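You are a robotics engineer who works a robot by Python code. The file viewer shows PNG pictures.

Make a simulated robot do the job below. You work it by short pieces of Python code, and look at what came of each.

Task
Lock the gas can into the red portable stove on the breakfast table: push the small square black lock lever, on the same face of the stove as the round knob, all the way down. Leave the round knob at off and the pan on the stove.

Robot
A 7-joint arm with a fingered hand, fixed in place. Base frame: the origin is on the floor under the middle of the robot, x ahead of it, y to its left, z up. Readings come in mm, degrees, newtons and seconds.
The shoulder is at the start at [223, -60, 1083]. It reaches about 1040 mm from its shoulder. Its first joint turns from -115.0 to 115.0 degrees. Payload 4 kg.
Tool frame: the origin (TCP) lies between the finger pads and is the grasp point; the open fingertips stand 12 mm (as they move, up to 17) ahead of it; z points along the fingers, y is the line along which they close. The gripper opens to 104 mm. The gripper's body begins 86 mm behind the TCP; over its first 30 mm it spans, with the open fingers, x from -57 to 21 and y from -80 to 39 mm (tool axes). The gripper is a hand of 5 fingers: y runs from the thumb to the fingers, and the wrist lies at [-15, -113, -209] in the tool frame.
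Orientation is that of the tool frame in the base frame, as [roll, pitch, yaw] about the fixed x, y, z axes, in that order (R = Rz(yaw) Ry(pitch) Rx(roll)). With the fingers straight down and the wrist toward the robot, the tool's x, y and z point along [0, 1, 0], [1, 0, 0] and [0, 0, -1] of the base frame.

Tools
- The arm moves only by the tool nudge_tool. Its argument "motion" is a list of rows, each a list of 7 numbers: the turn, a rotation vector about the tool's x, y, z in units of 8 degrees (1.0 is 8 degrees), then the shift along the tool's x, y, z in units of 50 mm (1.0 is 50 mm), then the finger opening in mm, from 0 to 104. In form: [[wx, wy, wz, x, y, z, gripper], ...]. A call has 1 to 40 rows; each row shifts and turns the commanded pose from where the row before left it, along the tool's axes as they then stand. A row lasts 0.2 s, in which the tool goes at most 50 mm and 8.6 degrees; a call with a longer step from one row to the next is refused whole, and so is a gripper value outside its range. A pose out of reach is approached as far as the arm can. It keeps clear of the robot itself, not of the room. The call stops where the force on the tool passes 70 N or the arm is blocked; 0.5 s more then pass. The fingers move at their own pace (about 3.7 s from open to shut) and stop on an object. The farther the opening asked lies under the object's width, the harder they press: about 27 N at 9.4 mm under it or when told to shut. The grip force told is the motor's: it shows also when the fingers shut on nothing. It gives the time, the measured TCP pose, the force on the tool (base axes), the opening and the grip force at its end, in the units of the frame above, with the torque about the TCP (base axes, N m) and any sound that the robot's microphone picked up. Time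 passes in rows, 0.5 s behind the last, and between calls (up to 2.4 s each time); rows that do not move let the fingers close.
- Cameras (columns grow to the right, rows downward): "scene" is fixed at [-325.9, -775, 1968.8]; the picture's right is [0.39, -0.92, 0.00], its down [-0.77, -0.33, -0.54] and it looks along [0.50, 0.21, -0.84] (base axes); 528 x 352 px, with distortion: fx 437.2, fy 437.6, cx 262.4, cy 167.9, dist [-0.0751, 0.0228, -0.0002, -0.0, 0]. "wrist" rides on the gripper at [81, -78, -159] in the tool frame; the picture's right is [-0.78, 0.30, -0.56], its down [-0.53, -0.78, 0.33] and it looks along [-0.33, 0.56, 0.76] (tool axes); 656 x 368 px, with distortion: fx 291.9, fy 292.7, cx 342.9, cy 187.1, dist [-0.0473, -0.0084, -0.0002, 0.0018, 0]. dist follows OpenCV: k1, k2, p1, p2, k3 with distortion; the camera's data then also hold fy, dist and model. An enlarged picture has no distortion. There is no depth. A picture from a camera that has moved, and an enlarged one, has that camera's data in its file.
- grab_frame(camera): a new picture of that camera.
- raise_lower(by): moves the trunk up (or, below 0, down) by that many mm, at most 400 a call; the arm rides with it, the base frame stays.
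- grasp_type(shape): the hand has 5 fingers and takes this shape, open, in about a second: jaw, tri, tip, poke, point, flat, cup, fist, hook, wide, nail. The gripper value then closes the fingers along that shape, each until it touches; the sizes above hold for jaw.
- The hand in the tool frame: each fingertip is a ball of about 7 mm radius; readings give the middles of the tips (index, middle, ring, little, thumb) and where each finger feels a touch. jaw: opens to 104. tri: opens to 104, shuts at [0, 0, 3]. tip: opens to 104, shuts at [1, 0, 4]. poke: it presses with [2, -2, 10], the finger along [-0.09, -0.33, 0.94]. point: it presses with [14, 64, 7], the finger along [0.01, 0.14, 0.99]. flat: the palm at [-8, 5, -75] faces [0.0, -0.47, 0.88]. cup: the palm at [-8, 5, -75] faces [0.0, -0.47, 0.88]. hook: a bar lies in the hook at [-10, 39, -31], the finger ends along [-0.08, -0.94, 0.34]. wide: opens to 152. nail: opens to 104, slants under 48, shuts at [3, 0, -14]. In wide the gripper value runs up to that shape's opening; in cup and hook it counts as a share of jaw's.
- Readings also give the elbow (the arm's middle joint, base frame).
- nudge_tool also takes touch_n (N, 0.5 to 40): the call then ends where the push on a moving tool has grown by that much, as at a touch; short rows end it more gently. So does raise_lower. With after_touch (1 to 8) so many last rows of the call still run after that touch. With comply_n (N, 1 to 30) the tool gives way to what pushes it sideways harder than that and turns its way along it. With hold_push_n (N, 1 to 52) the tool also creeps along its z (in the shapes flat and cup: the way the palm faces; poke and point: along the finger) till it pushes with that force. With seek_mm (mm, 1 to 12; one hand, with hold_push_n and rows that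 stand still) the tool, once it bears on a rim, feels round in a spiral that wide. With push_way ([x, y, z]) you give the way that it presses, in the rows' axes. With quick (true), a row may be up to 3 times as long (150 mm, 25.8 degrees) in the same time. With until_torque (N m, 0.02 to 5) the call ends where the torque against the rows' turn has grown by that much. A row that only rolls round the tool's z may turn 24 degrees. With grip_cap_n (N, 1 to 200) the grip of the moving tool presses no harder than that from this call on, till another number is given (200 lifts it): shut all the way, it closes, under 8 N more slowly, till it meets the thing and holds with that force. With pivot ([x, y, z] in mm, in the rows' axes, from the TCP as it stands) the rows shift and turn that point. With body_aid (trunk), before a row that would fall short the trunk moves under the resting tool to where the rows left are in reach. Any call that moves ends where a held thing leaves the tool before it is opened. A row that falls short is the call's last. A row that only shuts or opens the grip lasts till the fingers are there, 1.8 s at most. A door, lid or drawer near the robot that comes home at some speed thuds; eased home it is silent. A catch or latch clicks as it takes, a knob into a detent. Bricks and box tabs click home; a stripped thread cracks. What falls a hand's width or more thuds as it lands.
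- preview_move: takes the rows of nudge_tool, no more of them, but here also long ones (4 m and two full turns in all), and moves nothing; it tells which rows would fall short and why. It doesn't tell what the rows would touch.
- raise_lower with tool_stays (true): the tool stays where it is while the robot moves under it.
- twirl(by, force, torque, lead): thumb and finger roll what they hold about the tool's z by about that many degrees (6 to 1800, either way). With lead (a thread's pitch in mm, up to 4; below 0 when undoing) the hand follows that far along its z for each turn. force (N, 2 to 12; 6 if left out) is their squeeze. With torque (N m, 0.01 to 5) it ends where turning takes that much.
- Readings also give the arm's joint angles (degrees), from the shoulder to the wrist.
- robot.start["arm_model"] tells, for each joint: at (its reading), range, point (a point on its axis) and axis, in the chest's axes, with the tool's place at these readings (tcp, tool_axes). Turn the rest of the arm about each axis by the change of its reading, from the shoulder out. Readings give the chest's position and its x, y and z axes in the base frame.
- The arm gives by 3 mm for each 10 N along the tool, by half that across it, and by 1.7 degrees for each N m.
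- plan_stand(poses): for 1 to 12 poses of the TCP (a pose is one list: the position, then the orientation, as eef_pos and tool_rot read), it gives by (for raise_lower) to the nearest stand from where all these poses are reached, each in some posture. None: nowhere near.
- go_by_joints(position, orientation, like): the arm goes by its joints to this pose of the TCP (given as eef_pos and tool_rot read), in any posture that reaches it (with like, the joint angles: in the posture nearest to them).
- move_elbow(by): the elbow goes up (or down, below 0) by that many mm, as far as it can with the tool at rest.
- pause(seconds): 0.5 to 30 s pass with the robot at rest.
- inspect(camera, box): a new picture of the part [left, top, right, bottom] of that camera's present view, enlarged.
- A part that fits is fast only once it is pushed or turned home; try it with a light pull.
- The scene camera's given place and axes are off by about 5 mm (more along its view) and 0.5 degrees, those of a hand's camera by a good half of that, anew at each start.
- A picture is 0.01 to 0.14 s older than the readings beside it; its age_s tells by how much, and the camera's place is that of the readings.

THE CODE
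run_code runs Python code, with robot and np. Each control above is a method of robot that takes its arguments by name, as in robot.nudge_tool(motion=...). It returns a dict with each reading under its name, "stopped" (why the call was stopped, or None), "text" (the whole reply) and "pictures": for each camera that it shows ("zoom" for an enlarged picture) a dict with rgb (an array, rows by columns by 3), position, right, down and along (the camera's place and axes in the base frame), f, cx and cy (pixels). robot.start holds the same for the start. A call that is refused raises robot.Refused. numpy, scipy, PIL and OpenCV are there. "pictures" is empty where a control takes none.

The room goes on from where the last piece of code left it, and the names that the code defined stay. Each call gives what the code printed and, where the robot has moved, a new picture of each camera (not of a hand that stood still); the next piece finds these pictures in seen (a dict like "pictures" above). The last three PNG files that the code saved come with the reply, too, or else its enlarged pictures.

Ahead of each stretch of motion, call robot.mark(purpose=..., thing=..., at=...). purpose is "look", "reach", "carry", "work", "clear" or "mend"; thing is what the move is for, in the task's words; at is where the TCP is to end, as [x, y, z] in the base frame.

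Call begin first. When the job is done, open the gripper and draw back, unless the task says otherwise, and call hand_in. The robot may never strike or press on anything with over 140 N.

Request:
begin()

```text
The code runs in /workdir/runs/start0.
clock: 0.0
eef_pos: [827.3, -413.6, 937.0]
tool_rot: [-179.9, -0.1, 90.0]
ft_force: [-0.8, 0.4, 0.0]
wrist_torque: [-0.02, 0.01, 0.03]
finger_gap: 103.6
finger_force: 0.0
shape: jaw
fingertips: [[6.0, 58.2, 3.0], [-10.8, 58.7, 4.7], [-28.0, 59.2, 0.0], [-42.0, 57.3, -18.9], [-0.5, -59.6, 1.8]]
joint angles: [64.7, 49.4, 43.3, 91.6, -24.3, 19.1, -20.7]
elbow: [391.2, -356.1, 1333.7]
trunk travel left (down, up): [-618.0, 292.0]
chest position: [224.4, -1.2, 1082.1]
chest axes: [[1.0, 0.0, -0.0009], [0.0, 1.0, 0.001], [0.0009, -0.001, 1.0]]
at 0 s; pictures: scene, wrist
```

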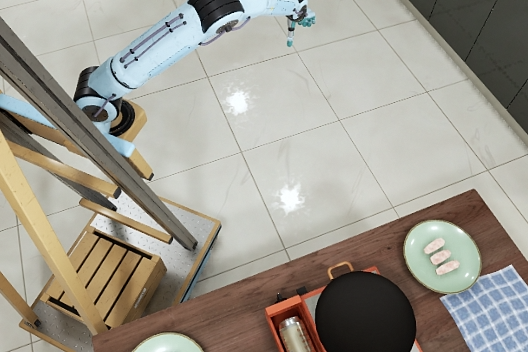

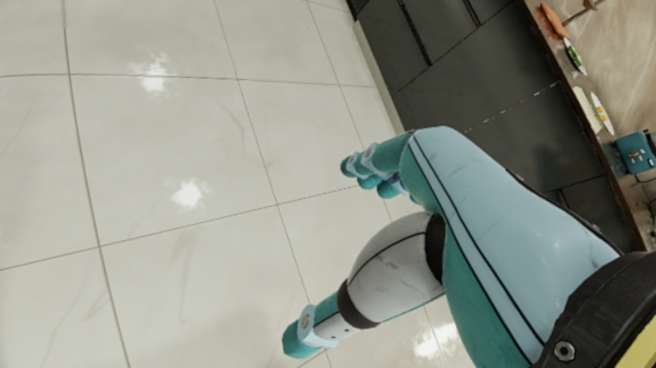

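```python
print(robot.start.keys())
for k,v in robot.start.items():
    if k not in('pictures',): print(k,v)
for c,p in robot.start['pictures'].items():
    print(c,{k:v for k,v in p.items() if k!='rgb'})
z1=robot.inspect(camera='scene',box=[240,250,420,352])
z2=robot.inspect(camera='scene',box=[255,275,335,335])
print({k:v for k,v in z2['pictures']['zoom'].items() if k!='rgb'})
```

```text
dict_keys(['stopped', 'text', 'clock', 'eef_pos', 'tool_rot', 'ft_force', 'wrist_torque', 'finger_gap', 'finger_force', 'shape', 'fingertips', 'joint angles', 'elbow', 'trunk travel left (down, up)', 'chest position', 'chest axes', 'pictures', 'arm_model'])
stopped None
text clock: 0.0
eef_pos: [827.3, -413.6, 937.0]
tool_rot: [-179.9, -0.1, 90.0]
ft_force: [-0.8, 0.4, 0.0]
wrist_torque: [-0.02, 0.01, 0.03]
finger_gap: 103.6
finger_force: 0.0
shape: jaw
fingertips: [[6.0, 58.2, 3.0], [-10.8, 58.7, 4.7], [-28.0, 59.2, 0.0], [-42.0, 57.3, -18.9], [-0.5, -59.6, 1.8]]
joint angles: [64.7, 49.4, 43.3, 91.6, -24.3, 19.1, -20.7]
elbow: [391.2, -356.1, 1333.7]
trunk travel left (down, up): [-618.0, 292.0]
chest position: [224.4, -1.2, 1082.1]
chest axes: [[1.0, 0.0, -0.0009], [0.0, 1.0, 0.001], [0.0009, -0.001, 1.0]]
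clock 0.0
eef_pos [827.3, -413.6, 937.0]
tool_rot [-179.9, -0.1, 90.0]
ft_force [-0.8, 0.4, 0.0]
wrist_torque [-0.02, 0.01, 0.03]
finger_gap 103.6
finger_force 0.0
shape jaw
fingertips [[6.0, 58.2, 3.0], [-10.8, 58.7, 4.7], [-28.0, 59.2, 0.0], [-42.0, 57.3, -18.9], [-0.5, -59.6, 1.8]]
joint angles [64.7, 49.4, 43.3, 91.6, -24.3, 19.1, -20.7]
elbow [391.2, -356.1, 1333.7]
trunk travel left (down, up) [-618.0, 292.0]
chest position [224.4, -1.2, 1082.1]
chest axes [[1.0, 0.0, -0.0009], [0.0, 1.0, 0.001], [0.0009, -0.001, 1.0]]
arm_model {'at': [64.7, 49.36, 43.29, 91.63, -24.3, 19.08, -20.71], 'range': [[-112.0, 112.0], [-18.0, 155.0], [-147.0, 147.0], [2.0, 147.0], [-164.0, 164.0], [-115.0, 115.0], [-172.0, 172.0]], 'point': [[-0.9, -59.0, -99.4], [-1.0, -58.9, 0.6], [40.1, -146.1, 83.6], [169.2, -354.9, 255.1], [280.9, -396.5, 212.1], [488.9, -426.3, 66.4], [531.1, -426.4, 10.5]], 'axis': [[0.0009, -0.001, -1.0], [0.9041, 0.4273, 0.0004], [0.3237, -0.6854, 0.6523], [0.4667, 0.7154, 0.52], [0.8135, -0.1166, -0.5698], [0.2826, 0.9355, 0.2121], [0.6026, -0.0011, -0.798]], 'slides': [False, False, False, False, False, False, False], 'tcp': [602.6, -411.6, -142.7], 'tool_axes': [[0.0005, 1.0, -0.001], [1.0, -0.0005, 0.001], [0.001, -0.001, -1.0]]}
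scene {'position': array([-325.9, -775. , 1968.8]), 'right': array([ 0.392, -0.92 ,  0.   ]), 'down': array([-0.7714, -0.3287, -0.5449]), 'along': array([ 0.5013,  0.2136, -0.8385]), 'f': 437.2, 'cx': 262.4, 'cy': 167.9, 'fy': 437.6, 'dist': array([-0.0751,  0.0228, -0.0002, -0.    ,  0.    ]), 'model': 'radial', 'age_s': 0.039}
wrist {'position': array([ 749.5, -332. , 1096.5]), 'right': array([ 0.2965, -0.7763,  0.5562]), 'down': array([-0.7767, -0.5349, -0.3326]), 'along': array([ 0.5558, -0.3334, -0.7616]), 'f': 291.9, 'cx': 342.9, 'cy': 187.1, 'fy': 292.7, 'dist': array([-0.0473, -0.0084, -0.0002,  0.0018,  0.    ]), 'model': 'radial', 'age_s': 0.029}
{'position': array([-325.9, -775. , 1968.8]), 'right': array([ 0.392, -0.92 ,  0.   ]), 'down': array([-0.7714, -0.3287, -0.5449]), 'along': array([ 0.5013,  0.2136, -0.8385]), 'f': 2511.9, 'cx': 74.3, 'cy': -617.6, 'age_s': 0.039}
at 0 s; pictures: 002_zoom.png, 003_zoom.png
```

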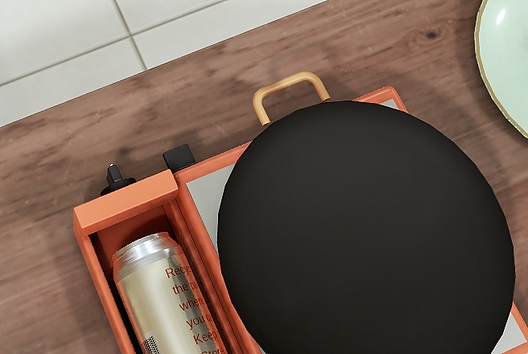

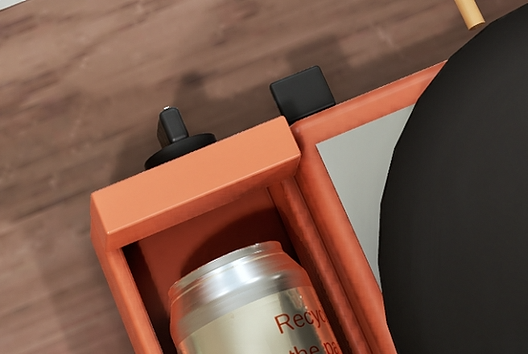

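```python
import cv2
from scipy.spatial.transform import Rotation as Rot
from PIL import Image
np.set_printoptions(precision=1,suppress=True)
def ray(p,u,v):
    if 'dist' in p:
        K=np.array([[p['f'],0,p['cx']],[0,p.get('fy',p['f']),p['cy']],[0,0,1]])
        x,y=cv2.undistortPoints(np.array([[[u,v]]],float),K,np.array(p['dist']))[0,0]
    else:
        x=(u-p['cx'])/p['f'];y=(v-p['cy'])/p.get('fy',p['f'])
    d=np.array(p['along'])+x*np.array(p['right'])+y*np.array(p['down'])
    return np.array(p['position'],float),d/np.linalg.norm(d)
def atz(p,u,v,z):
    o,d=ray(p,u,v);return o+d*(z-o[2])/d[2]
def proj(p,P):
    q=np.array(P,float)-p['position']
    c=np.array([q@p['right'],q@p['down'],q@p['along']])
    x,y=c[0]/c[2],c[1]/c[2]
    if 'dist' in p:
        k1,k2,p1,p2,k3=p['dist'];r2=x*x+y*y;s=1+k1*r2+k2*r2*r2+k3*r2**3
        x,y=x*s+2*p1*x*y+p2*(r2+2*x*x),y*s+p1*(r2+2*y*y)+2*p2*x*y
    return np.array([p['cx']+p['f']*x,p['cy']+p.get('fy',p['f'])*y])
S=robot.start['pictures']['scene'];Z2=z2['pictures']['zoom'];Z1=z1['pictures']['zoom']
for z in (700,750,800):
    print(z,'table',atz(S,94,337,z),atz(S,475,190,z),atz(S,527,258,z))
for z in (750,800,850):
    print(z,'lever',[atz(Z2,u,v,z) for u,v in[(270,84),(318,66),(334,103),(285,121)]])
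    print('  box',[atz(Z2,u,v,z) for u,v in[(91,194),(283,117),(300,155),(107,234)]])
    print('  body',[atz(Z1,u,v,z) for u,v in[(176,172),(391,86)]])
z3=robot.inspect(camera='scene',box=[268,278,318,311])
Image.fromarray(S['rgb']).resize((1584,1056),Image.LANCZOS).save('s.png')
Image.fromarray(z3['pictures']['zoom']['rgb']).resize((1056,704),Image.LANCZOS).save('z3.png')
```

```text
700 table [-274.8 -238.1  700. ] [  634.  -1153.5   700. ] [  448.  -1345.7   700. ]
750 table [-276.9 -259.3  750. ] [  596.2 -1138.6   750. ] [  417.6 -1323.2   750. ]
800 table [-278.9 -280.4  800. ] [  558.4 -1123.7   800. ] [  387.1 -1300.7   800. ]
750 lever [array([  63.3, -713.3,  750. ]), array([  80.9, -731.9,  750. ]), array([  66.8, -745.4,  750. ]), array([  49.2, -726.5,  750. ])]
  box [array([ -20. , -653.3,  750. ]), array([  50.6, -724.9,  750. ]), array([  36.6, -738.9,  750. ]), array([ -34.2, -667.6,  750. ])]
  body [array([  51. , -731.6,  750. ]), array([ 217.7, -901.1,  750. ])]
800 lever [array([  47.4, -715.9,  800. ]), array([  64.3, -733.7,  800. ]), array([  50.7, -746.6,  800. ]), array([  33.8, -728.4,  800. ])]
  box [array([ -32.5, -658.3,  800. ]), array([  35.2, -726.9,  800. ]), array([  21.8, -740.3,  800. ]), array([ -46.2, -672. ,  800. ])]
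  body [array([  35.5, -733.4,  800. ]), array([ 195.4, -895.9,  800. ])]
850 lever [array([  31.4, -718.4,  850. ]), array([  47.6, -735.4,  850. ]), array([  34.6, -747.8,  850. ]), array([  18.4, -730.4,  850. ])]
  box [array([ -45.1, -663.3,  850. ]), array([  19.7, -729. ,  850. ]), array([   6.9, -741.8,  850. ]), array([ -58.2, -676.4,  850. ])]
  body [array([  20.1, -735.1,  850. ]), array([ 173.1, -890.7,  850. ])]
at 0 s; pictures: s.png, z3.png
```

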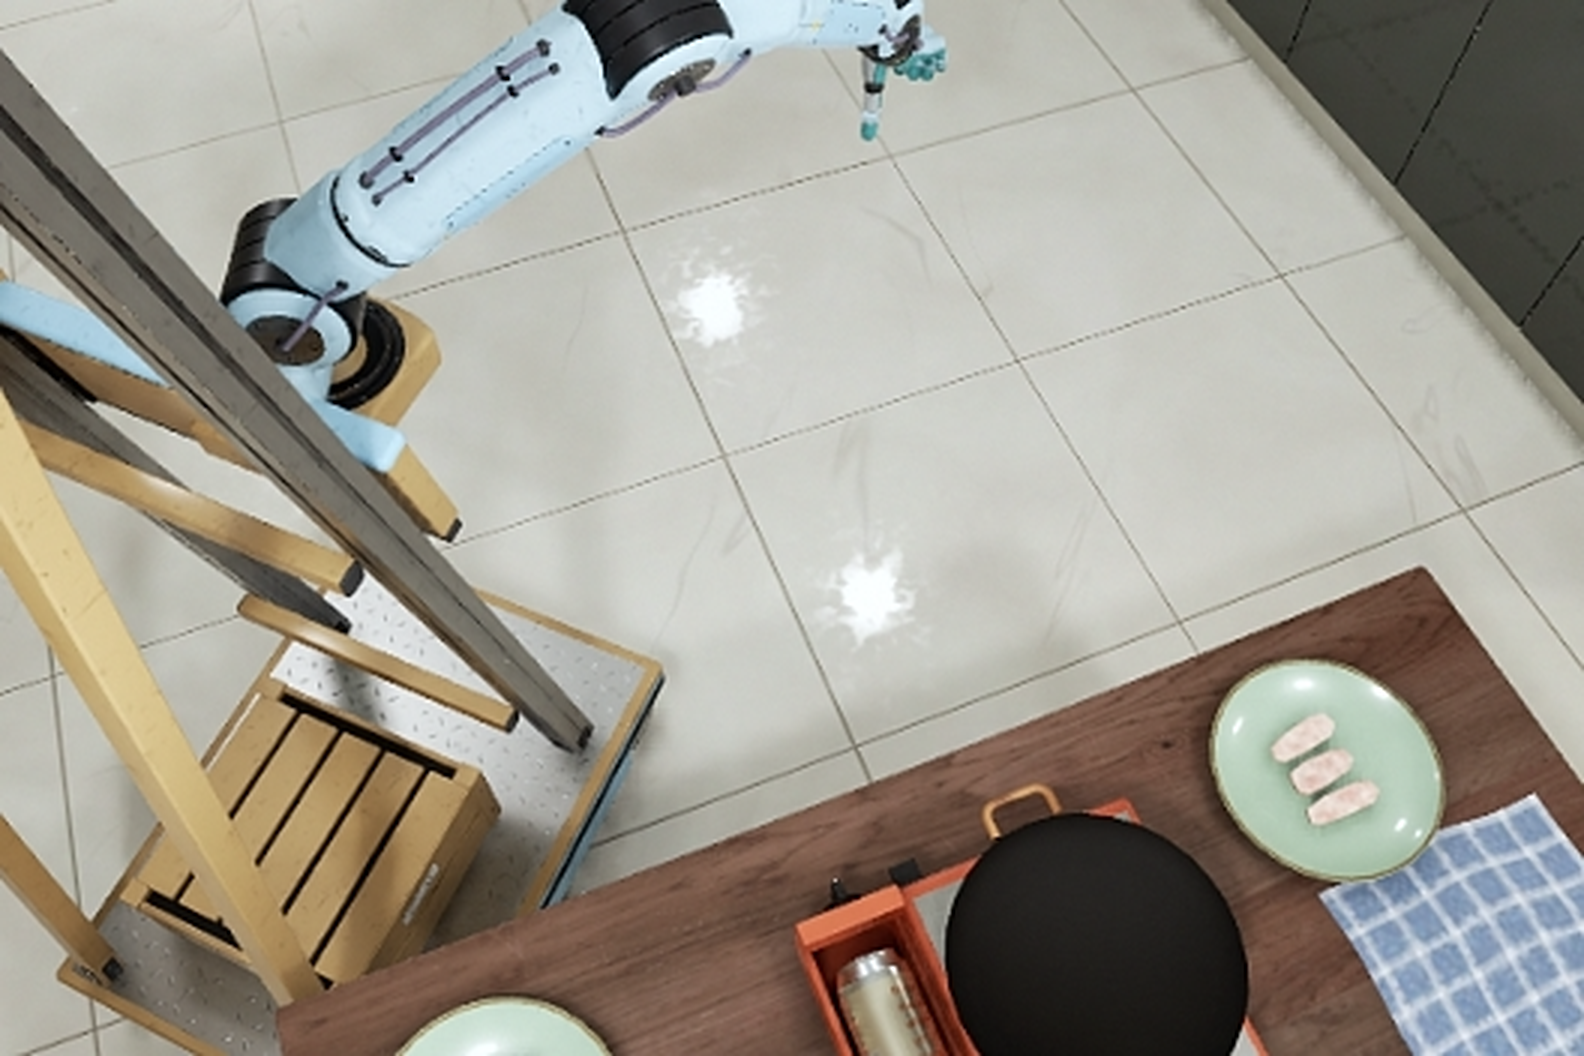

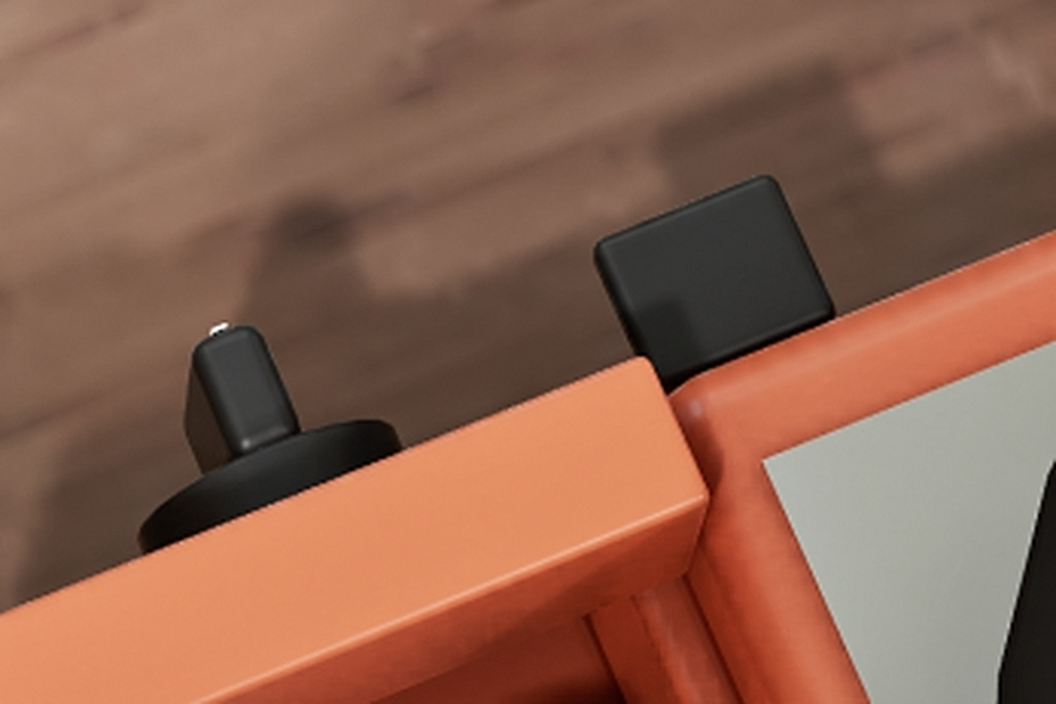

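```python
def Rof(r): return Rot.from_euler('xyz',r,degrees=True)
def rows_path(p0,R0,pts,Rs,grip=104):
    rows=[];p=np.array(p0,float);R=R0
    for q,Q in zip(pts,Rs):
        w=(R.inv()*Q).as_rotvec(degrees=True)/8
        s=R.inv().apply(np.array(q)-p)/50
        rows.append([*map(float,w),*map(float,s),grip]);p=np.array(q);R=Q
    return rows
def ease(n):
    t=np.arange(1,n+1)/n
    return (1-np.cos(np.pi*t))/2
def plan(p0,R0,p1,R1,n,ctrl=None,grip=104):
    s=ease(n);p0=np.array(p0,float);p1=np.array(p1,float)
    c=(p0+p1)/2 if ctrl is None else np.array(ctrl,float)
    rv=(R0.inv()*R1).as_rotvec()
    pts=[(1-a)**2*p0+2*a*(1-a)*c+a*a*p1 for a in s]
    Rs=[R0*Rot.from_rotvec(rv*a) for a in s]
    return rows_path(p0,R0,pts,Rs,grip)
nrm=np.array([0.713,0.701,0]);tan=np.array([0.701,-0.713,0])
TIP=np.array([14,64,7.])
R1=Rof([180,0,-65])
lev=np.array([47,-731,810.])
hover=lev+nrm*60+[0,0,170]
p1=hover-R1.apply(TIP)
print(p1,R1.as_matrix())
p0=np.array(robot.start['eef_pos']);R0=Rof(robot.start['tool_rot'])
rows=plan(p0,R0,p1,R1,30,ctrl=[600,-720,1010])
a=np.array(rows);print(np.linalg.norm(a[:,:3],axis=1).max()*8,np.linalg.norm(a[:,3:6],axis=1).max()*50)
print(robot.preview_move(motion=rows)['text'])
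p2=lev-[0,0,60]-R1.apply(TIP)
print(robot.preview_move(motion=rows+plan(p1,R1,p2,R1,8))['text'])
print(robot.plan_stand(poses=[[*p1,180,0,-65],[*p2,180,0,-65]])['text'])
# can width -> scale
for z in (750,800,850,900):
    A=atz(Z1,112,262,z);B=atz(Z1,190,262,z);print(z,(B-A)@tan)
```

```text
[ 141.9 -649.2  987. ] [[ 0.4 -0.9 -0. ]
 [-0.9 -0.4 -0. ]
 [ 0.   0.  -1. ]]
8.100961475286203 38.43971606744404
every row is in reach
fingertips at the last pose, as now bent (base frame): [[91.0, -678.0, 985.0], [83.0, -663.0, 984.0], [76.0, -647.0, 988.0], [71.0, -633.0, 1007.0], [194.0, -623.0, 986.0]]
every row is in reach
fingertips at the last pose, as now bent (base frame): [[49.0, -720.0, 755.0], [40.0, -705.0, 754.0], [33.0, -690.0, 758.0], [29.0, -675.0, 777.0], [152.0, -665.0, 756.0]]
by: 0.0
750 67.90552769560308
800 65.1197741800303
850 62.33402066445746
900 59.548267148884726
at 0 s; pictures: scene, wrist
```

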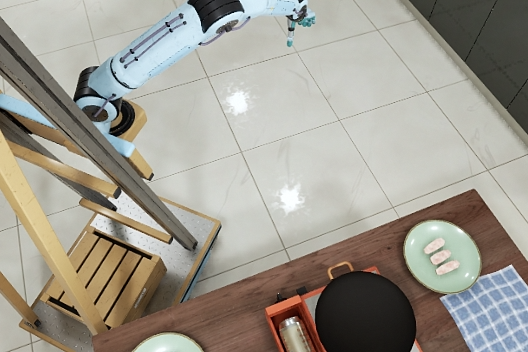

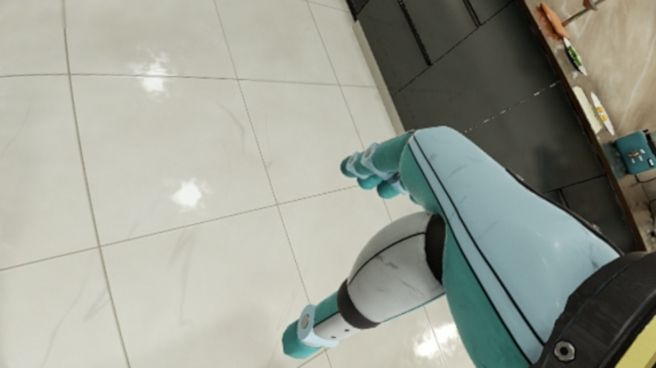

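```python
R1=Rof([180,0,-62])
hover=lev+nrm*55+[0,0,150]
p1=hover-R1.apply(TIP)
rows=plan(p0,R0,p1,R1,29,ctrl=[520,-630,1000])
a=np.array(rows);print(np.linalg.norm(a[:,:3],axis=1).max()*8,np.linalg.norm(a[:,3:6],axis=1).max()*50)
pv=robot.preview_move(motion=rows)['text'];print(pv)
assert 'every row is in reach' in pv
robot.mark(purpose='reach',thing='black lock lever',at=[float(x) for x in p1])
g=robot.grasp_type(shape='point');print(g['text'])
rows=plan(g['eef_pos'],Rof(g['tool_rot']),p1,R1,29,ctrl=[520,-630,1000])
r=robot.nudge_tool(motion=rows);print(r['text']);print(p1)
```

```text
8.229120007445234 39.58030389464122
every row is in reach
fingertips at the last pose, as now bent (base frame): [[86.0, -681.0, 965.0], [78.0, -666.0, 964.0], [70.0, -651.0, 968.0], [64.0, -637.0, 987.0], [187.0, -621.0, 966.0]]
clock: 1.6
eef_pos: [827.0, -413.3, 937.0]
tool_rot: [-179.9, -0.1, 89.9]
ft_force: [-0.9, -0.6, 0.0]
wrist_torque: [0.0, -0.06, -0.02]
finger_gap: 0.0
finger_force: 0.1
shape: point
fingertips: [[14.3, 66.0, -1.0], [-10.9, -7.8, -52.3], [-24.3, -9.7, -60.2], [-38.0, -11.2, -62.3], [18.1, 32.8, -27.6]]
joint angles: [64.7, 49.3, 43.3, 91.7, -24.3, 19.1, -20.7]
elbow: [391.2, -356.1, 1333.7]
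trunk travel left (down, up): [-618.0, 292.0]
chest position: [224.4, -1.2, 1082.1]
chest axes: [[1.0, 0.0, -0.0009], [0.0, 1.0, 0.001], [0.0009, -0.001, 1.0]]
clock: 8.6
eef_pos: [135.5, -648.8, 967.8]
tool_rot: [-179.9, -0.1, -62.1]
ft_force: [-0.4, 0.7, -0.5]
wrist_torque: [-0.01, -0.01, -0.01]
finger_gap: 96.0
finger_force: 0.0
shape: point
fingertips: [[14.3, 62.3, 0.0], [-9.8, -7.0, -57.7], [-25.4, -8.4, -61.7], [-36.6, -10.7, -68.0], [18.0, 30.9, -26.7]]
joint angles: [47.1, 44.6, -59.4, 109.2, 13.5, 24.2, 50.2]
elbow: [409.3, -309.9, 1369.5]
joints allow a turn about the tool's z of: [150.0, -50.0]
trunk travel left (down, up): [-618.0, 292.0]
chest position: [224.1, -1.3, 1082.1]
chest axes: [[1.0, 0.0, -0.0007], [0.0, 1.0, 0.0011], [0.0007, -0.0011, 1.0]]
[ 136.2 -650.   967. ]
at 9 s; pictures: scene, wrist
```

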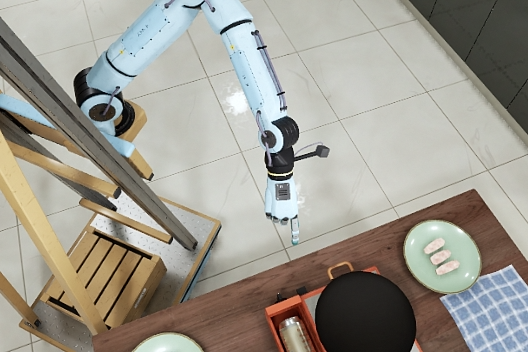

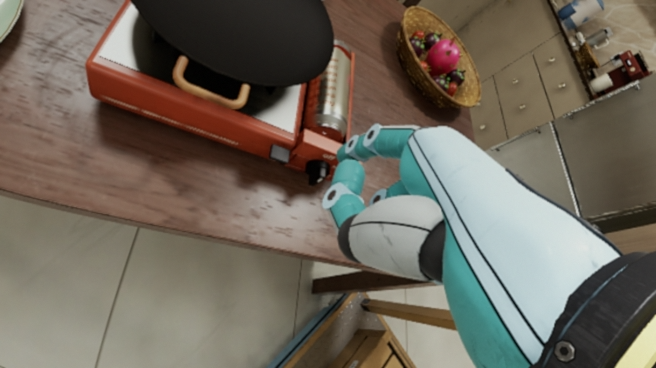

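```python
W1=seen['wrist'];S1=seen['scene']
wz=robot.inspect(camera='wrist',box=[245,120,365,188])['pictures']['zoom']
sz=robot.inspect(camera='scene',box=[240,190,336,254])['pictures']['zoom']
def save(p,name,k=2):
    im=Image.fromarray(p['rgb']);im.resize((im.width*k,im.height*k),Image.LANCZOS).save(name)
save(wz,'wz.png');save(sz,'sz.png')
print(wz['rgb'].shape,sz['rgb'].shape)
Rr=Rof(r['tool_rot']);tipw=np.array(r['eef_pos'])+Rr.apply(r['fingertips'][0])
print(tipw,proj(wz,tipw)*2,proj(sz,tipw)*2)
```

```text
(373, 656, 3) (354, 528, 3)
[  87.1 -690.6  967.7] [1141.6  442. ] [624.7 655.5]
at 9 s; pictures: wz.png, sz.png
```

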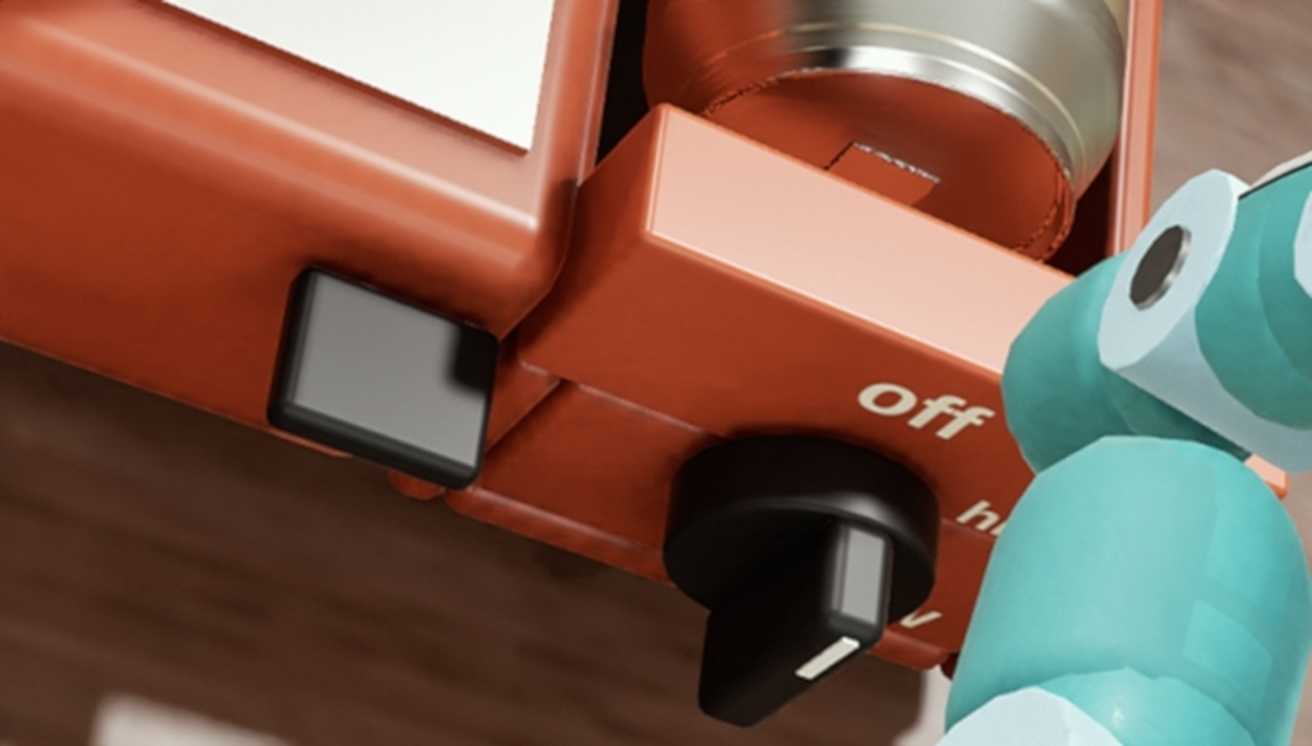

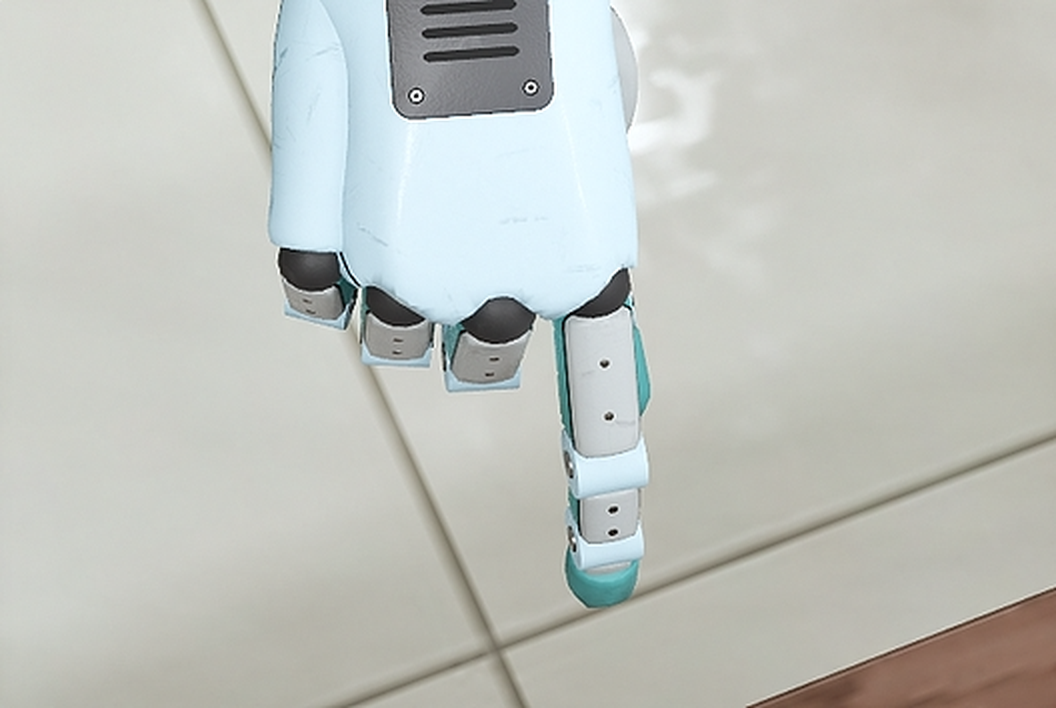

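```python
Z3=z3['pictures']['zoom'];print(Z3['rgb'].shape)
sx,sy=Z3['rgb'].shape[1]/1056,Z3['rgb'].shape[0]/704
def tri(rays):
    A=np.zeros((3,3));b=np.zeros(3)
    for o,d in rays:
        M=np.eye(3)-np.outer(d,d);A+=M;b+=M@o
    P=np.linalg.solve(A,b)
    return P,[round(float(np.linalg.norm(np.cross(P-o,d))),1) for o,d in rays]
pairs={'lev_out+':((272,408),(772,174)),'lev_out-':((478,480),(597,243)),'lev_in+':((306,268),(836,315)),
'box_f':((648,232),(645,354)),'box_b':((665,103),(708,492)),'plate':((527,150),(763,461)),'mark':((850,642),(220,326))}
for k,(a,b) in pairs.items():
    P,e=tri([ray(wz,a[0]/2,a[1]/2),ray(Z3,b[0]*sx,b[1]*sy)]);print(k,P,e,'n,t',round(P@nrm,1),round(P@tan,1))
P,e=tri([ray(wz,1075/2,390/2),ray(sz,602/2,570/2)]);print('tip',P,e,Rr.inv().apply(P-r['eef_pos']))
print(W1['position'],wz['f'],sz['f'])
fz=robot.inspect(camera='wrist',box=[310,110,430,190])['pictures']['zoom']
im=cv2.resize(fz['rgb'],None,fx=2,fy=2,interpolation=cv2.INTER_CUBIC)
for q in ([14,63,0],[14,64,7]):
    Q=np.array(r['eef_pos'])+Rr.apply(q);u=proj(fz,Q)*2
    cv2.circle(im,tuple(int(x) for x in u),4,(255,0,0),-1)
Q=np.array(r['eef_pos'])+Rr.apply([14,63,0]);cv2.circle(im,tuple(int(x) for x in proj(fz,Q)*2),int(7*2*fz['f']/np.linalg.norm(Q-fz['position'])),(255,0,0),1)
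Image.fromarray(im).save('f.png')
```

```text
(354, 528, 3)
lev_out+ [  57.2 -741.8  828.5] [7.2, 7.2] n,t -479.3 569.0
lev_out- [  39.9 -724.7  828. ] [7.2, 7.2] n,t -479.5 544.7
lev_in+ [  43.5 -754.9  828.2] [6.7, 6.7] n,t -498.2 568.7
box_f [  21.1 -736.2  854.3] [7.1, 7.1] n,t -501.0 539.7
box_b [   8.5 -748.8  853.8] [6.9, 6.9] n,t -518.9 539.9
plate [  18.6 -753.4  841.2] [7.0, 7.0] n,t -514.9 550.2
mark [  10.2 -686.2  829.9] [8.2, 8.2] n,t -473.8 496.4
tip [  99.9 -687.5  979.7] [7.7, 7.7] [ 17.6  49.5 -11.9]
[ 240.7 -684.  1126. ] 1582.1 2395.0
at 9 s; pictures: f.png
```

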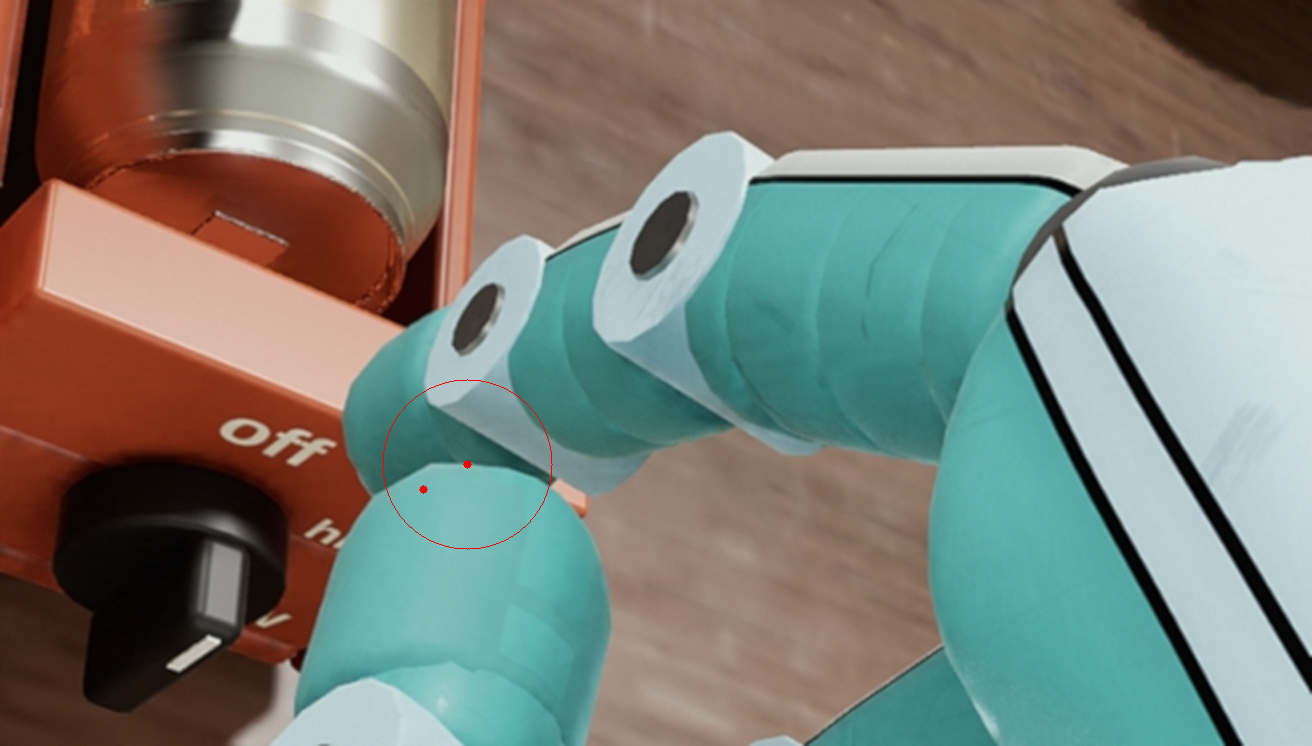

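```python
tc=np.array([14,63.,0])
Q=np.array(r['eef_pos'])+Rr.apply(tc)
def offs(p,u,v,Q):
    o,d=ray(p,u,v);w=Q-o;return w-(w@d)*d
ow=offs(fz,430/2,422/2,Q);os_=offs(sz,602/2,571/2,Q)
print('wrist off',ow,Rr.inv().apply(ow),'scene off',os_)
th=p0+R0.apply([0,-60,2]);print('thumb start',proj(S,th),offs(S,869/3-0.33,131/3-0.33,th))
G={}
for k,(a,b) in pairs.items():
    o1,d1=ray(wz,a[0]/2,a[1]/2);o2,d2=ray(Z3,b[0]*sx,b[1]*sy)
    P,e=tri([(o1+ow,d1),(o2+os_,d2)]);G[k]=P;print(k,P,e,'n,t',round(P@nrm,1),round(P@tan,1))
print((G['lev_out-']+G['lev_in+'])/2)
```

```text
wrist off [-0.7  4.6  0.3] [-4.3 -1.5 -0.3] scene off [-14.5 -11.2  -7.3]
thumb start [290.4  51.6] [-15.1 -10.8 -20.5]
lev_out+ [  45.3 -747.2  808.5] [1.6, 1.6] n,t -491.4 564.5
lev_out- [  27.7 -729.3  809.2] [1.1, 1.1] n,t -491.4 539.4
lev_in+ [  31.2 -760.6  809. ] [1.3, 1.3] n,t -511.0 564.2
box_f [   8.  -741.1  837.7] [1.2, 1.2] n,t -513.8 534.1
box_b [  -4.9 -754.2  837.7] [1.2, 1.2] n,t -532.2 534.3
plate [   5.6 -759.   824. ] [1.4, 1.4] n,t -528.1 545.1
mark [  -2.4 -689.4  813.4] [1.0, 1.0] n,t -484.9 489.9
[  29.5 -744.9  809.1]
at 9 s; pictures: none, as the robot has not moved
```

```python
lev=np.array([29.5,-745,809.])
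p2=lev+nrm*13+[0,0,48]-R1.apply(TIP)
robot.mark(purpose='reach',thing='black lock lever',at=[float(x) for x in p2])
r2=robot.nudge_tool(motion=plan(p1,R1,p2,R1,7));print(r2['text']);print(p2)
W2=r2['pictures'].get('wrist') or robot.grab_frame(camera='wrist')['pictures']['wrist']
u=proj(W2,lev);print(u)
wz2=robot.inspect(camera='wrist',box=[int(u[0]-60),int(u[1]-48),int(u[0]+90),int(u[1]+37)])['pictures']['zoom']
sz2=robot.inspect(camera='scene',box=[255,255,345,315])['pictures']['zoom']
save(wz2,'wz.png');save(sz2,'sz.png')
```

```text
clock: 10.4
eef_pos: [88.0, -693.0, 864.6]
tool_rot: [-179.9, -0.1, -62.1]
ft_force: [-0.2, -0.2, -0.5]
wrist_torque: [0.02, 0.02, 0.0]
finger_gap: 96.0
finger_force: 0.0
shape: point
fingertips: [[14.3, 62.3, 0.0], [-9.8, -7.0, -57.7], [-25.4, -8.4, -61.7], [-36.6, -10.7, -68.0], [18.0, 30.9, -26.7]]
joint angles: [61.1, 55.1, -48.2, 102.0, 17.9, 16.5, 48.2]
elbow: [372.4, -393.1, 1301.4]
joints allow a turn about the tool's z of: [150.0, -50.0]
trunk travel left (down, up): [-618.0, 292.0]
chest position: [224.0, -1.5, 1082.2]
chest axes: [[1.0, 0.0, -0.0006], [0.0, 1.0, 0.0013], [0.0006, -0.0013, 1.0]]
[  88.7 -693.5  864. ]
[314.8 170.9]
at 10 s; pictures: scene, wrist, wz.png, sz.png
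```

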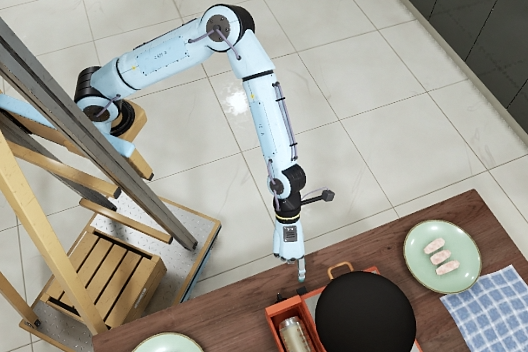

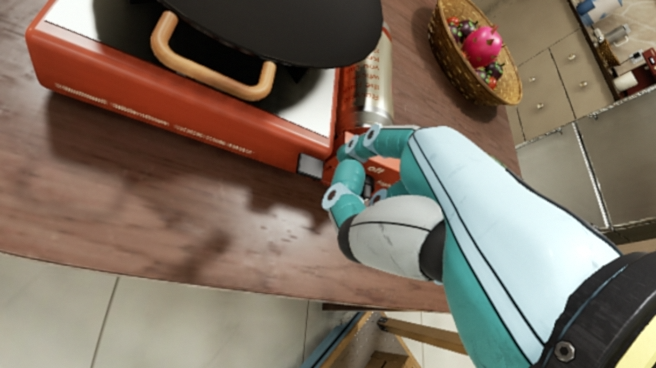

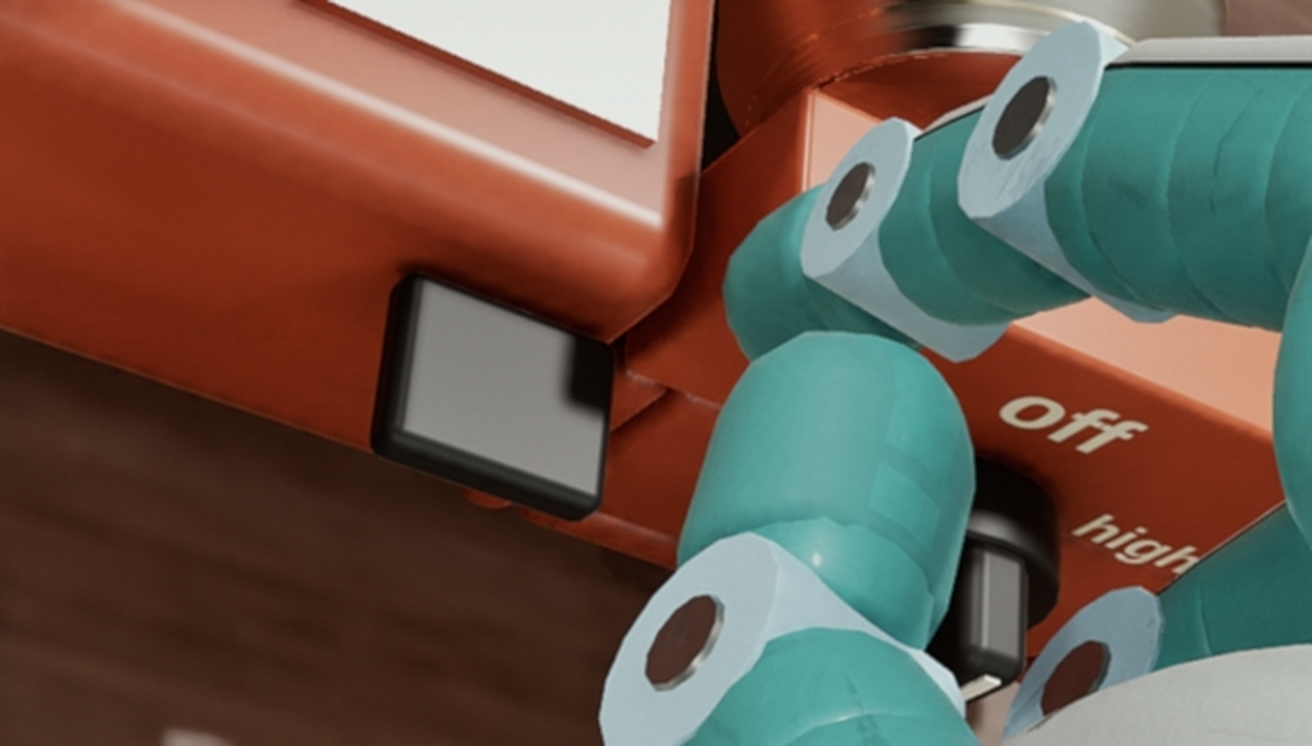

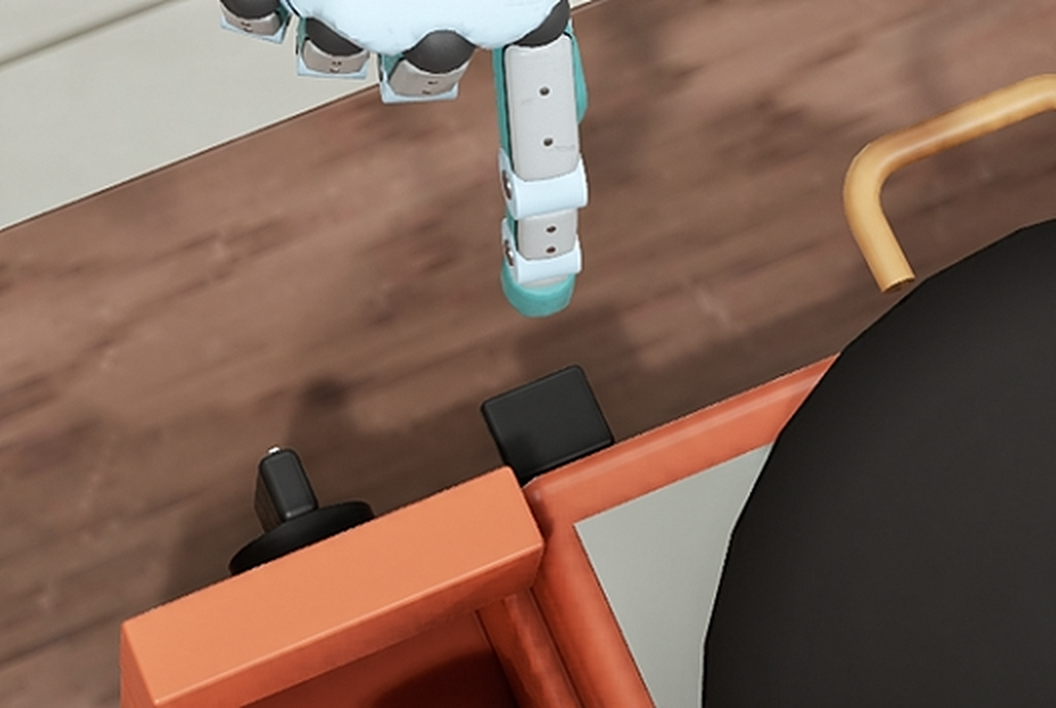

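```python
R2=Rof(r2['tool_rot']);Q2=np.array(r2['eef_pos'])+R2.apply(tc)
ow2=offs(wz2,795/2,293/2,Q2);os2=offs(sz2,538/2,282/2,Q2)
print(Q2,ow2,os2)
w2={'lev_out+':(380,436),'lev_out-':(600,507),'lev_in+':(411,275),'box_b':(812,86),'plate':(653,143),'mark':(990,680)}
G2={}
for k,c in w2.items():
    a,b=pairs[k]
    o1,d1=ray(wz,a[0]/2,a[1]/2);o2,d2=ray(Z3,b[0]*sx,b[1]*sy);o3,d3=ray(wz2,c[0]/2,c[1]/2)
    P,e=tri([(o3+ow2,d3),(o2+os2,d2)]);G2[k]=P;print(k,P,e,'n,t',round(P@nrm,1),round(P@tan,1),'| wrist only',*tri([(o3+ow2,d3),(o1+ow,d1)]))
L=(G2['lev_out-']+G2['lev_in+'])/2;print(L,L@nrm,L@tan)
# bottom edge of the stove face, and table edge
def atn(p,u,v,n,off):
    o,d=ray(p,u,v);o=o+off;return o+d*(n-o@nrm)/(d@nrm)
nf=G2['lev_in+']@nrm-2
print('face bottom',atn(wz2,200/2,395/2,nf,ow2),atn(wz,100/2,372/2,nf,ow))
for z in (720,730,740,750,760):
    o,d=ray(W2,200,287);o=o+ow2;A=o+d*(z-o[2])/d[2]
    o,d=ray(sz2,100/2,193/2);o=o+os2;B=o+d*(z-o[2])/d[2]
    print(z,A@nrm,B@nrm)
```

```text
[  38.9 -734.9  864.5] [-0.7  4.6  0.3] [-16.1 -13.3  -6.2]
lev_out+ [  44.3 -747.9  807. ] [0.1, 0.1] n,t -492.7 564.2 | wrist only [  50.7 -746.9  816.5] [0.1, 0.1]
lev_out- [  26.6 -730.1  808.4] [0.3, 0.3] n,t -492.8 539.2 | wrist only [  31.3 -729.5  814.4] [0.1, 0.1]
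lev_in+ [  30.1 -761.4  807.6] [0.1, 0.1] n,t -512.3 563.9 | wrist only [  36.8 -759.8  816.8] [0.2, 0.2]
box_b [  -6.2 -755.1  837. ] [0.1, 0.1] n,t -533.8 534.0 | wrist only [  -0.9 -754.1  842.1] [0.0, 0.0]
plate [   4.3 -759.7  822.7] [0.0, 0.0] n,t -529.5 544.7 | wrist only [  10.2 -758.7  829.3] [0.3, 0.3]
mark [  -3.4 -689.9  812.7] [0.5, 0.5] n,t -486.1 489.5 | wrist only [   1.  -690.2  817.5] [0.0, 0.0]
[  28.3 -745.7  808. ] -502.56506624624177 551.5464549814243
face bottom [  33.2 -767.5  764. ] [  37.4 -771.7  765.1]
720 -392.9912916746836 -384.9769470101547
730 -392.2166512111049 -388.2882643193999
740 -391.4420107475262 -391.5995816286452
750 -390.6673702839475 -394.9108989378904
760 -389.8927298203688 -398.2222162471357
at 10 s; pictures: none, as the robot has not moved
```

```python
aim=L+nrm*1.8+tan*0.5
p3=np.array([aim[0],aim[1],826])-R1.apply(TIP)
p4=p3-[0,0,26]
robot.mark(purpose='reach',thing='black lock lever',at=[float(x) for x in aim-R1.apply(TIP)])
c=np.array([p3[0],p3[1],p3[2]+14])
pts=[(1-a)**2*p2+2*a*(1-a)*c+a*a*p3 for a in np.arange(1,9)/8]+[p3-[0,0,2*i] for i in range(1,14)]
r3=robot.nudge_tool(motion=rows_path(p2,R1,pts,[R1]*len(pts)),touch_n=3);print(r3['text'])
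def tipof(r): return np.array(r['eef_pos'])+Rof(r['tool_rot']).apply(TIP)
print(tipof(r3),aim)
def look():
    a=robot.inspect(camera='wrist',box=[280,105,400,173+10])['pictures']['zoom']
    b=robot.inspect(camera='scene',box=[262,272,334,320])['pictures']['zoom']
    save(a,'wz.png');save(b,'sz.png');return a,b
wz3,sz3=look()
```

```text
clock: 15.1
eef_pos: [80.0, -703.5, 808.8]
tool_rot: [-179.9, -0.2, -62.1]
ft_force: [0.0, 0.5, 0.9]
wrist_torque: [-0.06, 0.1, 0.03]
finger_gap: 0.0
finger_force: 0.0
shape: point
fingertips: [[13.7, 61.9, 1.4], [-9.8, -7.0, -57.7], [-25.4, -8.4, -61.7], [-36.6, -10.7, -68.0], [18.0, 30.9, -26.7]]
touch: [[14.7, 62.1, 6.9], -, -, -, -]
joint angles: [64.4, 61.0, -44.9, 99.2, 19.8, 12.9, 49.0]
elbow: [364.8, -419.6, 1264.0]
joints allow a turn about the tool's z of: [140.0, -60.0]
trunk travel left (down, up): [-618.0, 292.0]
chest position: [224.0, -1.5, 1082.2]
chest axes: [[1.0, 0.0, -0.0006], [0.0, 1.0, 0.0013], [0.0006, -0.0013, 1.0]]
[  30.  -745.8  801.7] [  29.9 -744.8  808. ]
at 15 s; pictures: scene, wrist, wz.png, sz.png
```

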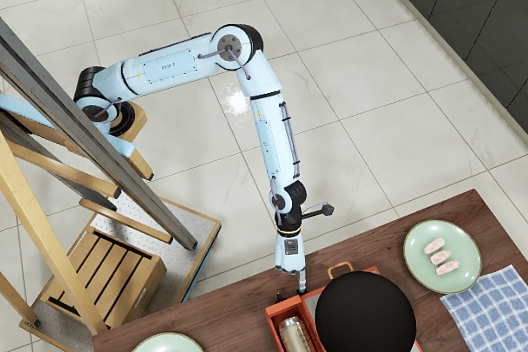

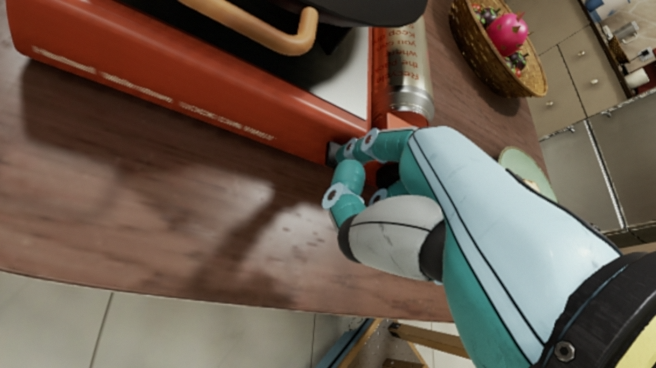

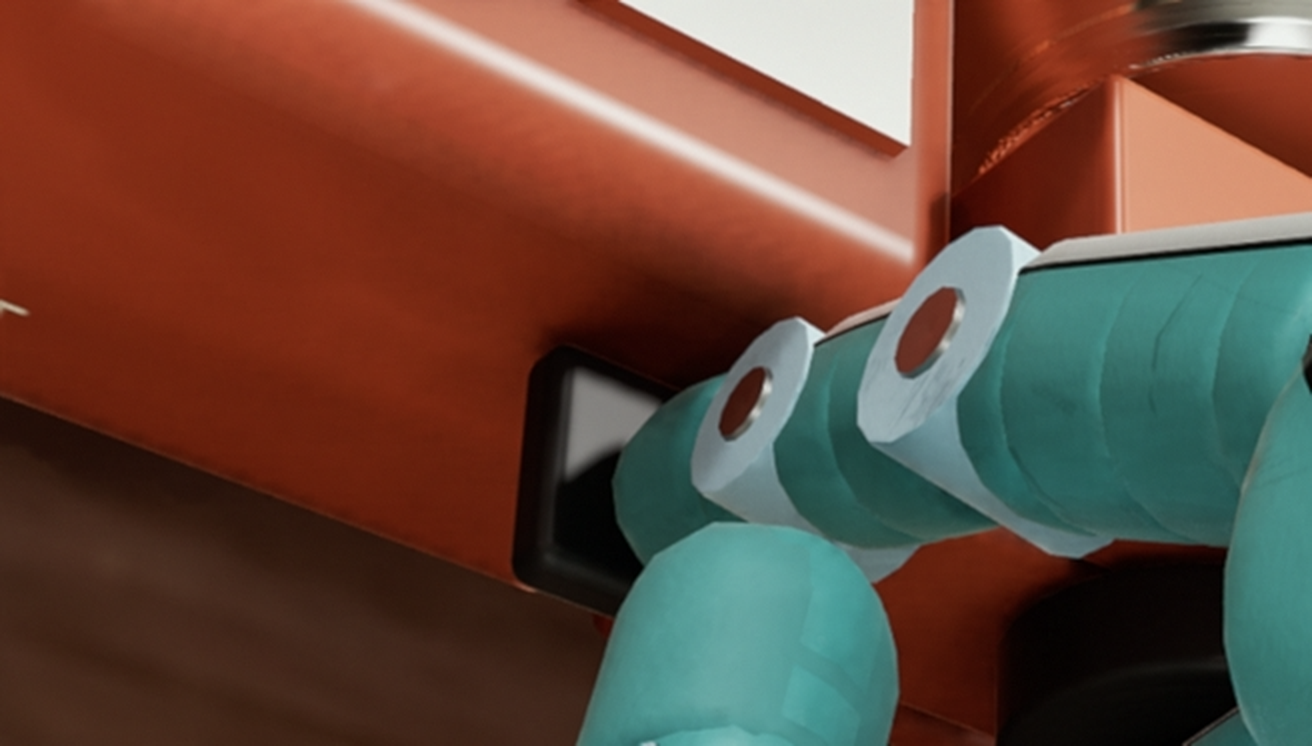

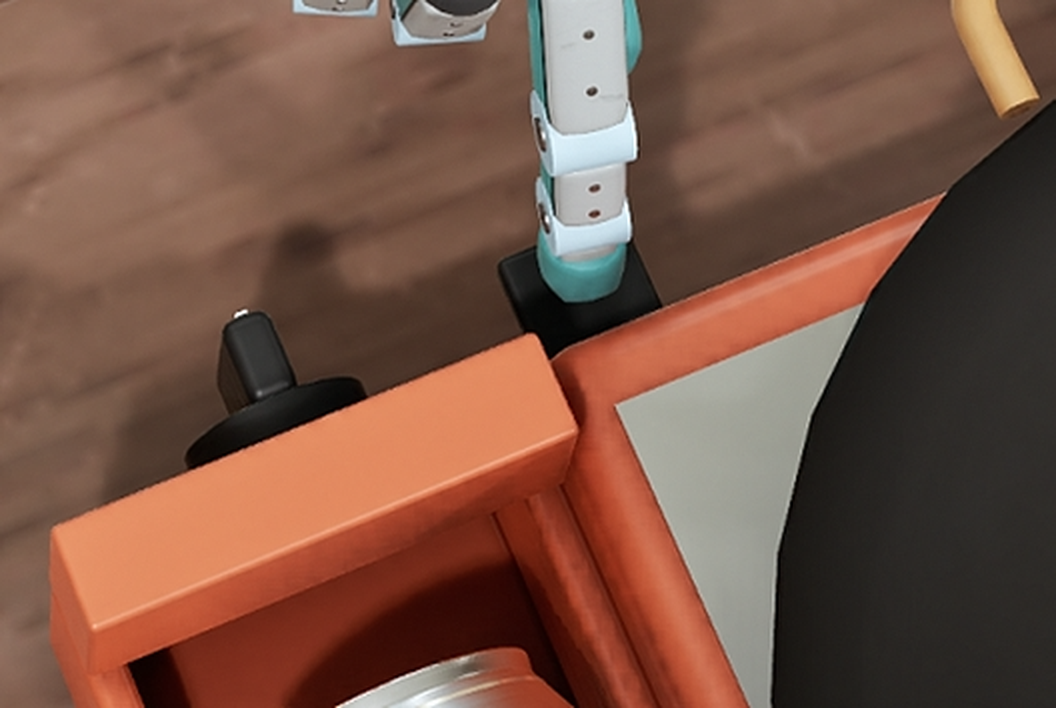

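```python
p5=p4-[0,0,32]
robot.mark(purpose='work',thing='black lock lever',at=[float(x) for x in p4-[0,0,20]])
pts=[p4-[0,0,2*i] for i in range(1,17)]
r4=robot.nudge_tool(motion=rows_path(p4,R1,pts,[R1]*len(pts)),touch_n=12);print(r4['text'],r4['stopped'])
print(tipof(r4))
wz4,sz4=look()
```

```text
clock: 18.6
eef_pos: [79.6, -703.4, 789.5]
tool_rot: [179.1, -0.2, -62.3]
ft_force: [-0.4, 1.1, 4.6]
wrist_torque: [-0.18, 0.2, -0.09]
finger_gap: 96.1
finger_force: 0.0
shape: point
fingertips: [[14.0, 62.6, 0.0], [-9.8, -7.0, -57.7], [-25.4, -8.4, -61.7], [-36.6, -10.7, -68.0], [18.0, 30.9, -26.7]]
touch: [[15.4, 65.0, 5.1], -, -, -, -]
joint angles: [64.0, 63.5, -44.8, 98.9, 20.8, 11.2, 50.1]
elbow: [370.1, -424.6, 1246.2]
joints allow a turn about the tool's z of: [140.0, -60.0]
trunk travel left (down, up): [-618.0, 292.0]
chest position: [223.9, -1.4, 1082.1]
chest axes: [[1.0, -0.0001, -0.0006], [0.0001, 1.0, 0.0012], [0.0006, -0.0012, 1.0]]
stopped in row 15: the force on the tool changed by as much as was asked; the commanded pose now lies on the row's line, as far along as the tool got stopped in row 15: the force on the tool changed by as much as was asked; the commanded pose now lies on the row's line, as far along as the tool got
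[  29.4 -745.6  783.6]
at 19 s; pictures: scene, wrist, wz.png, sz.png
```

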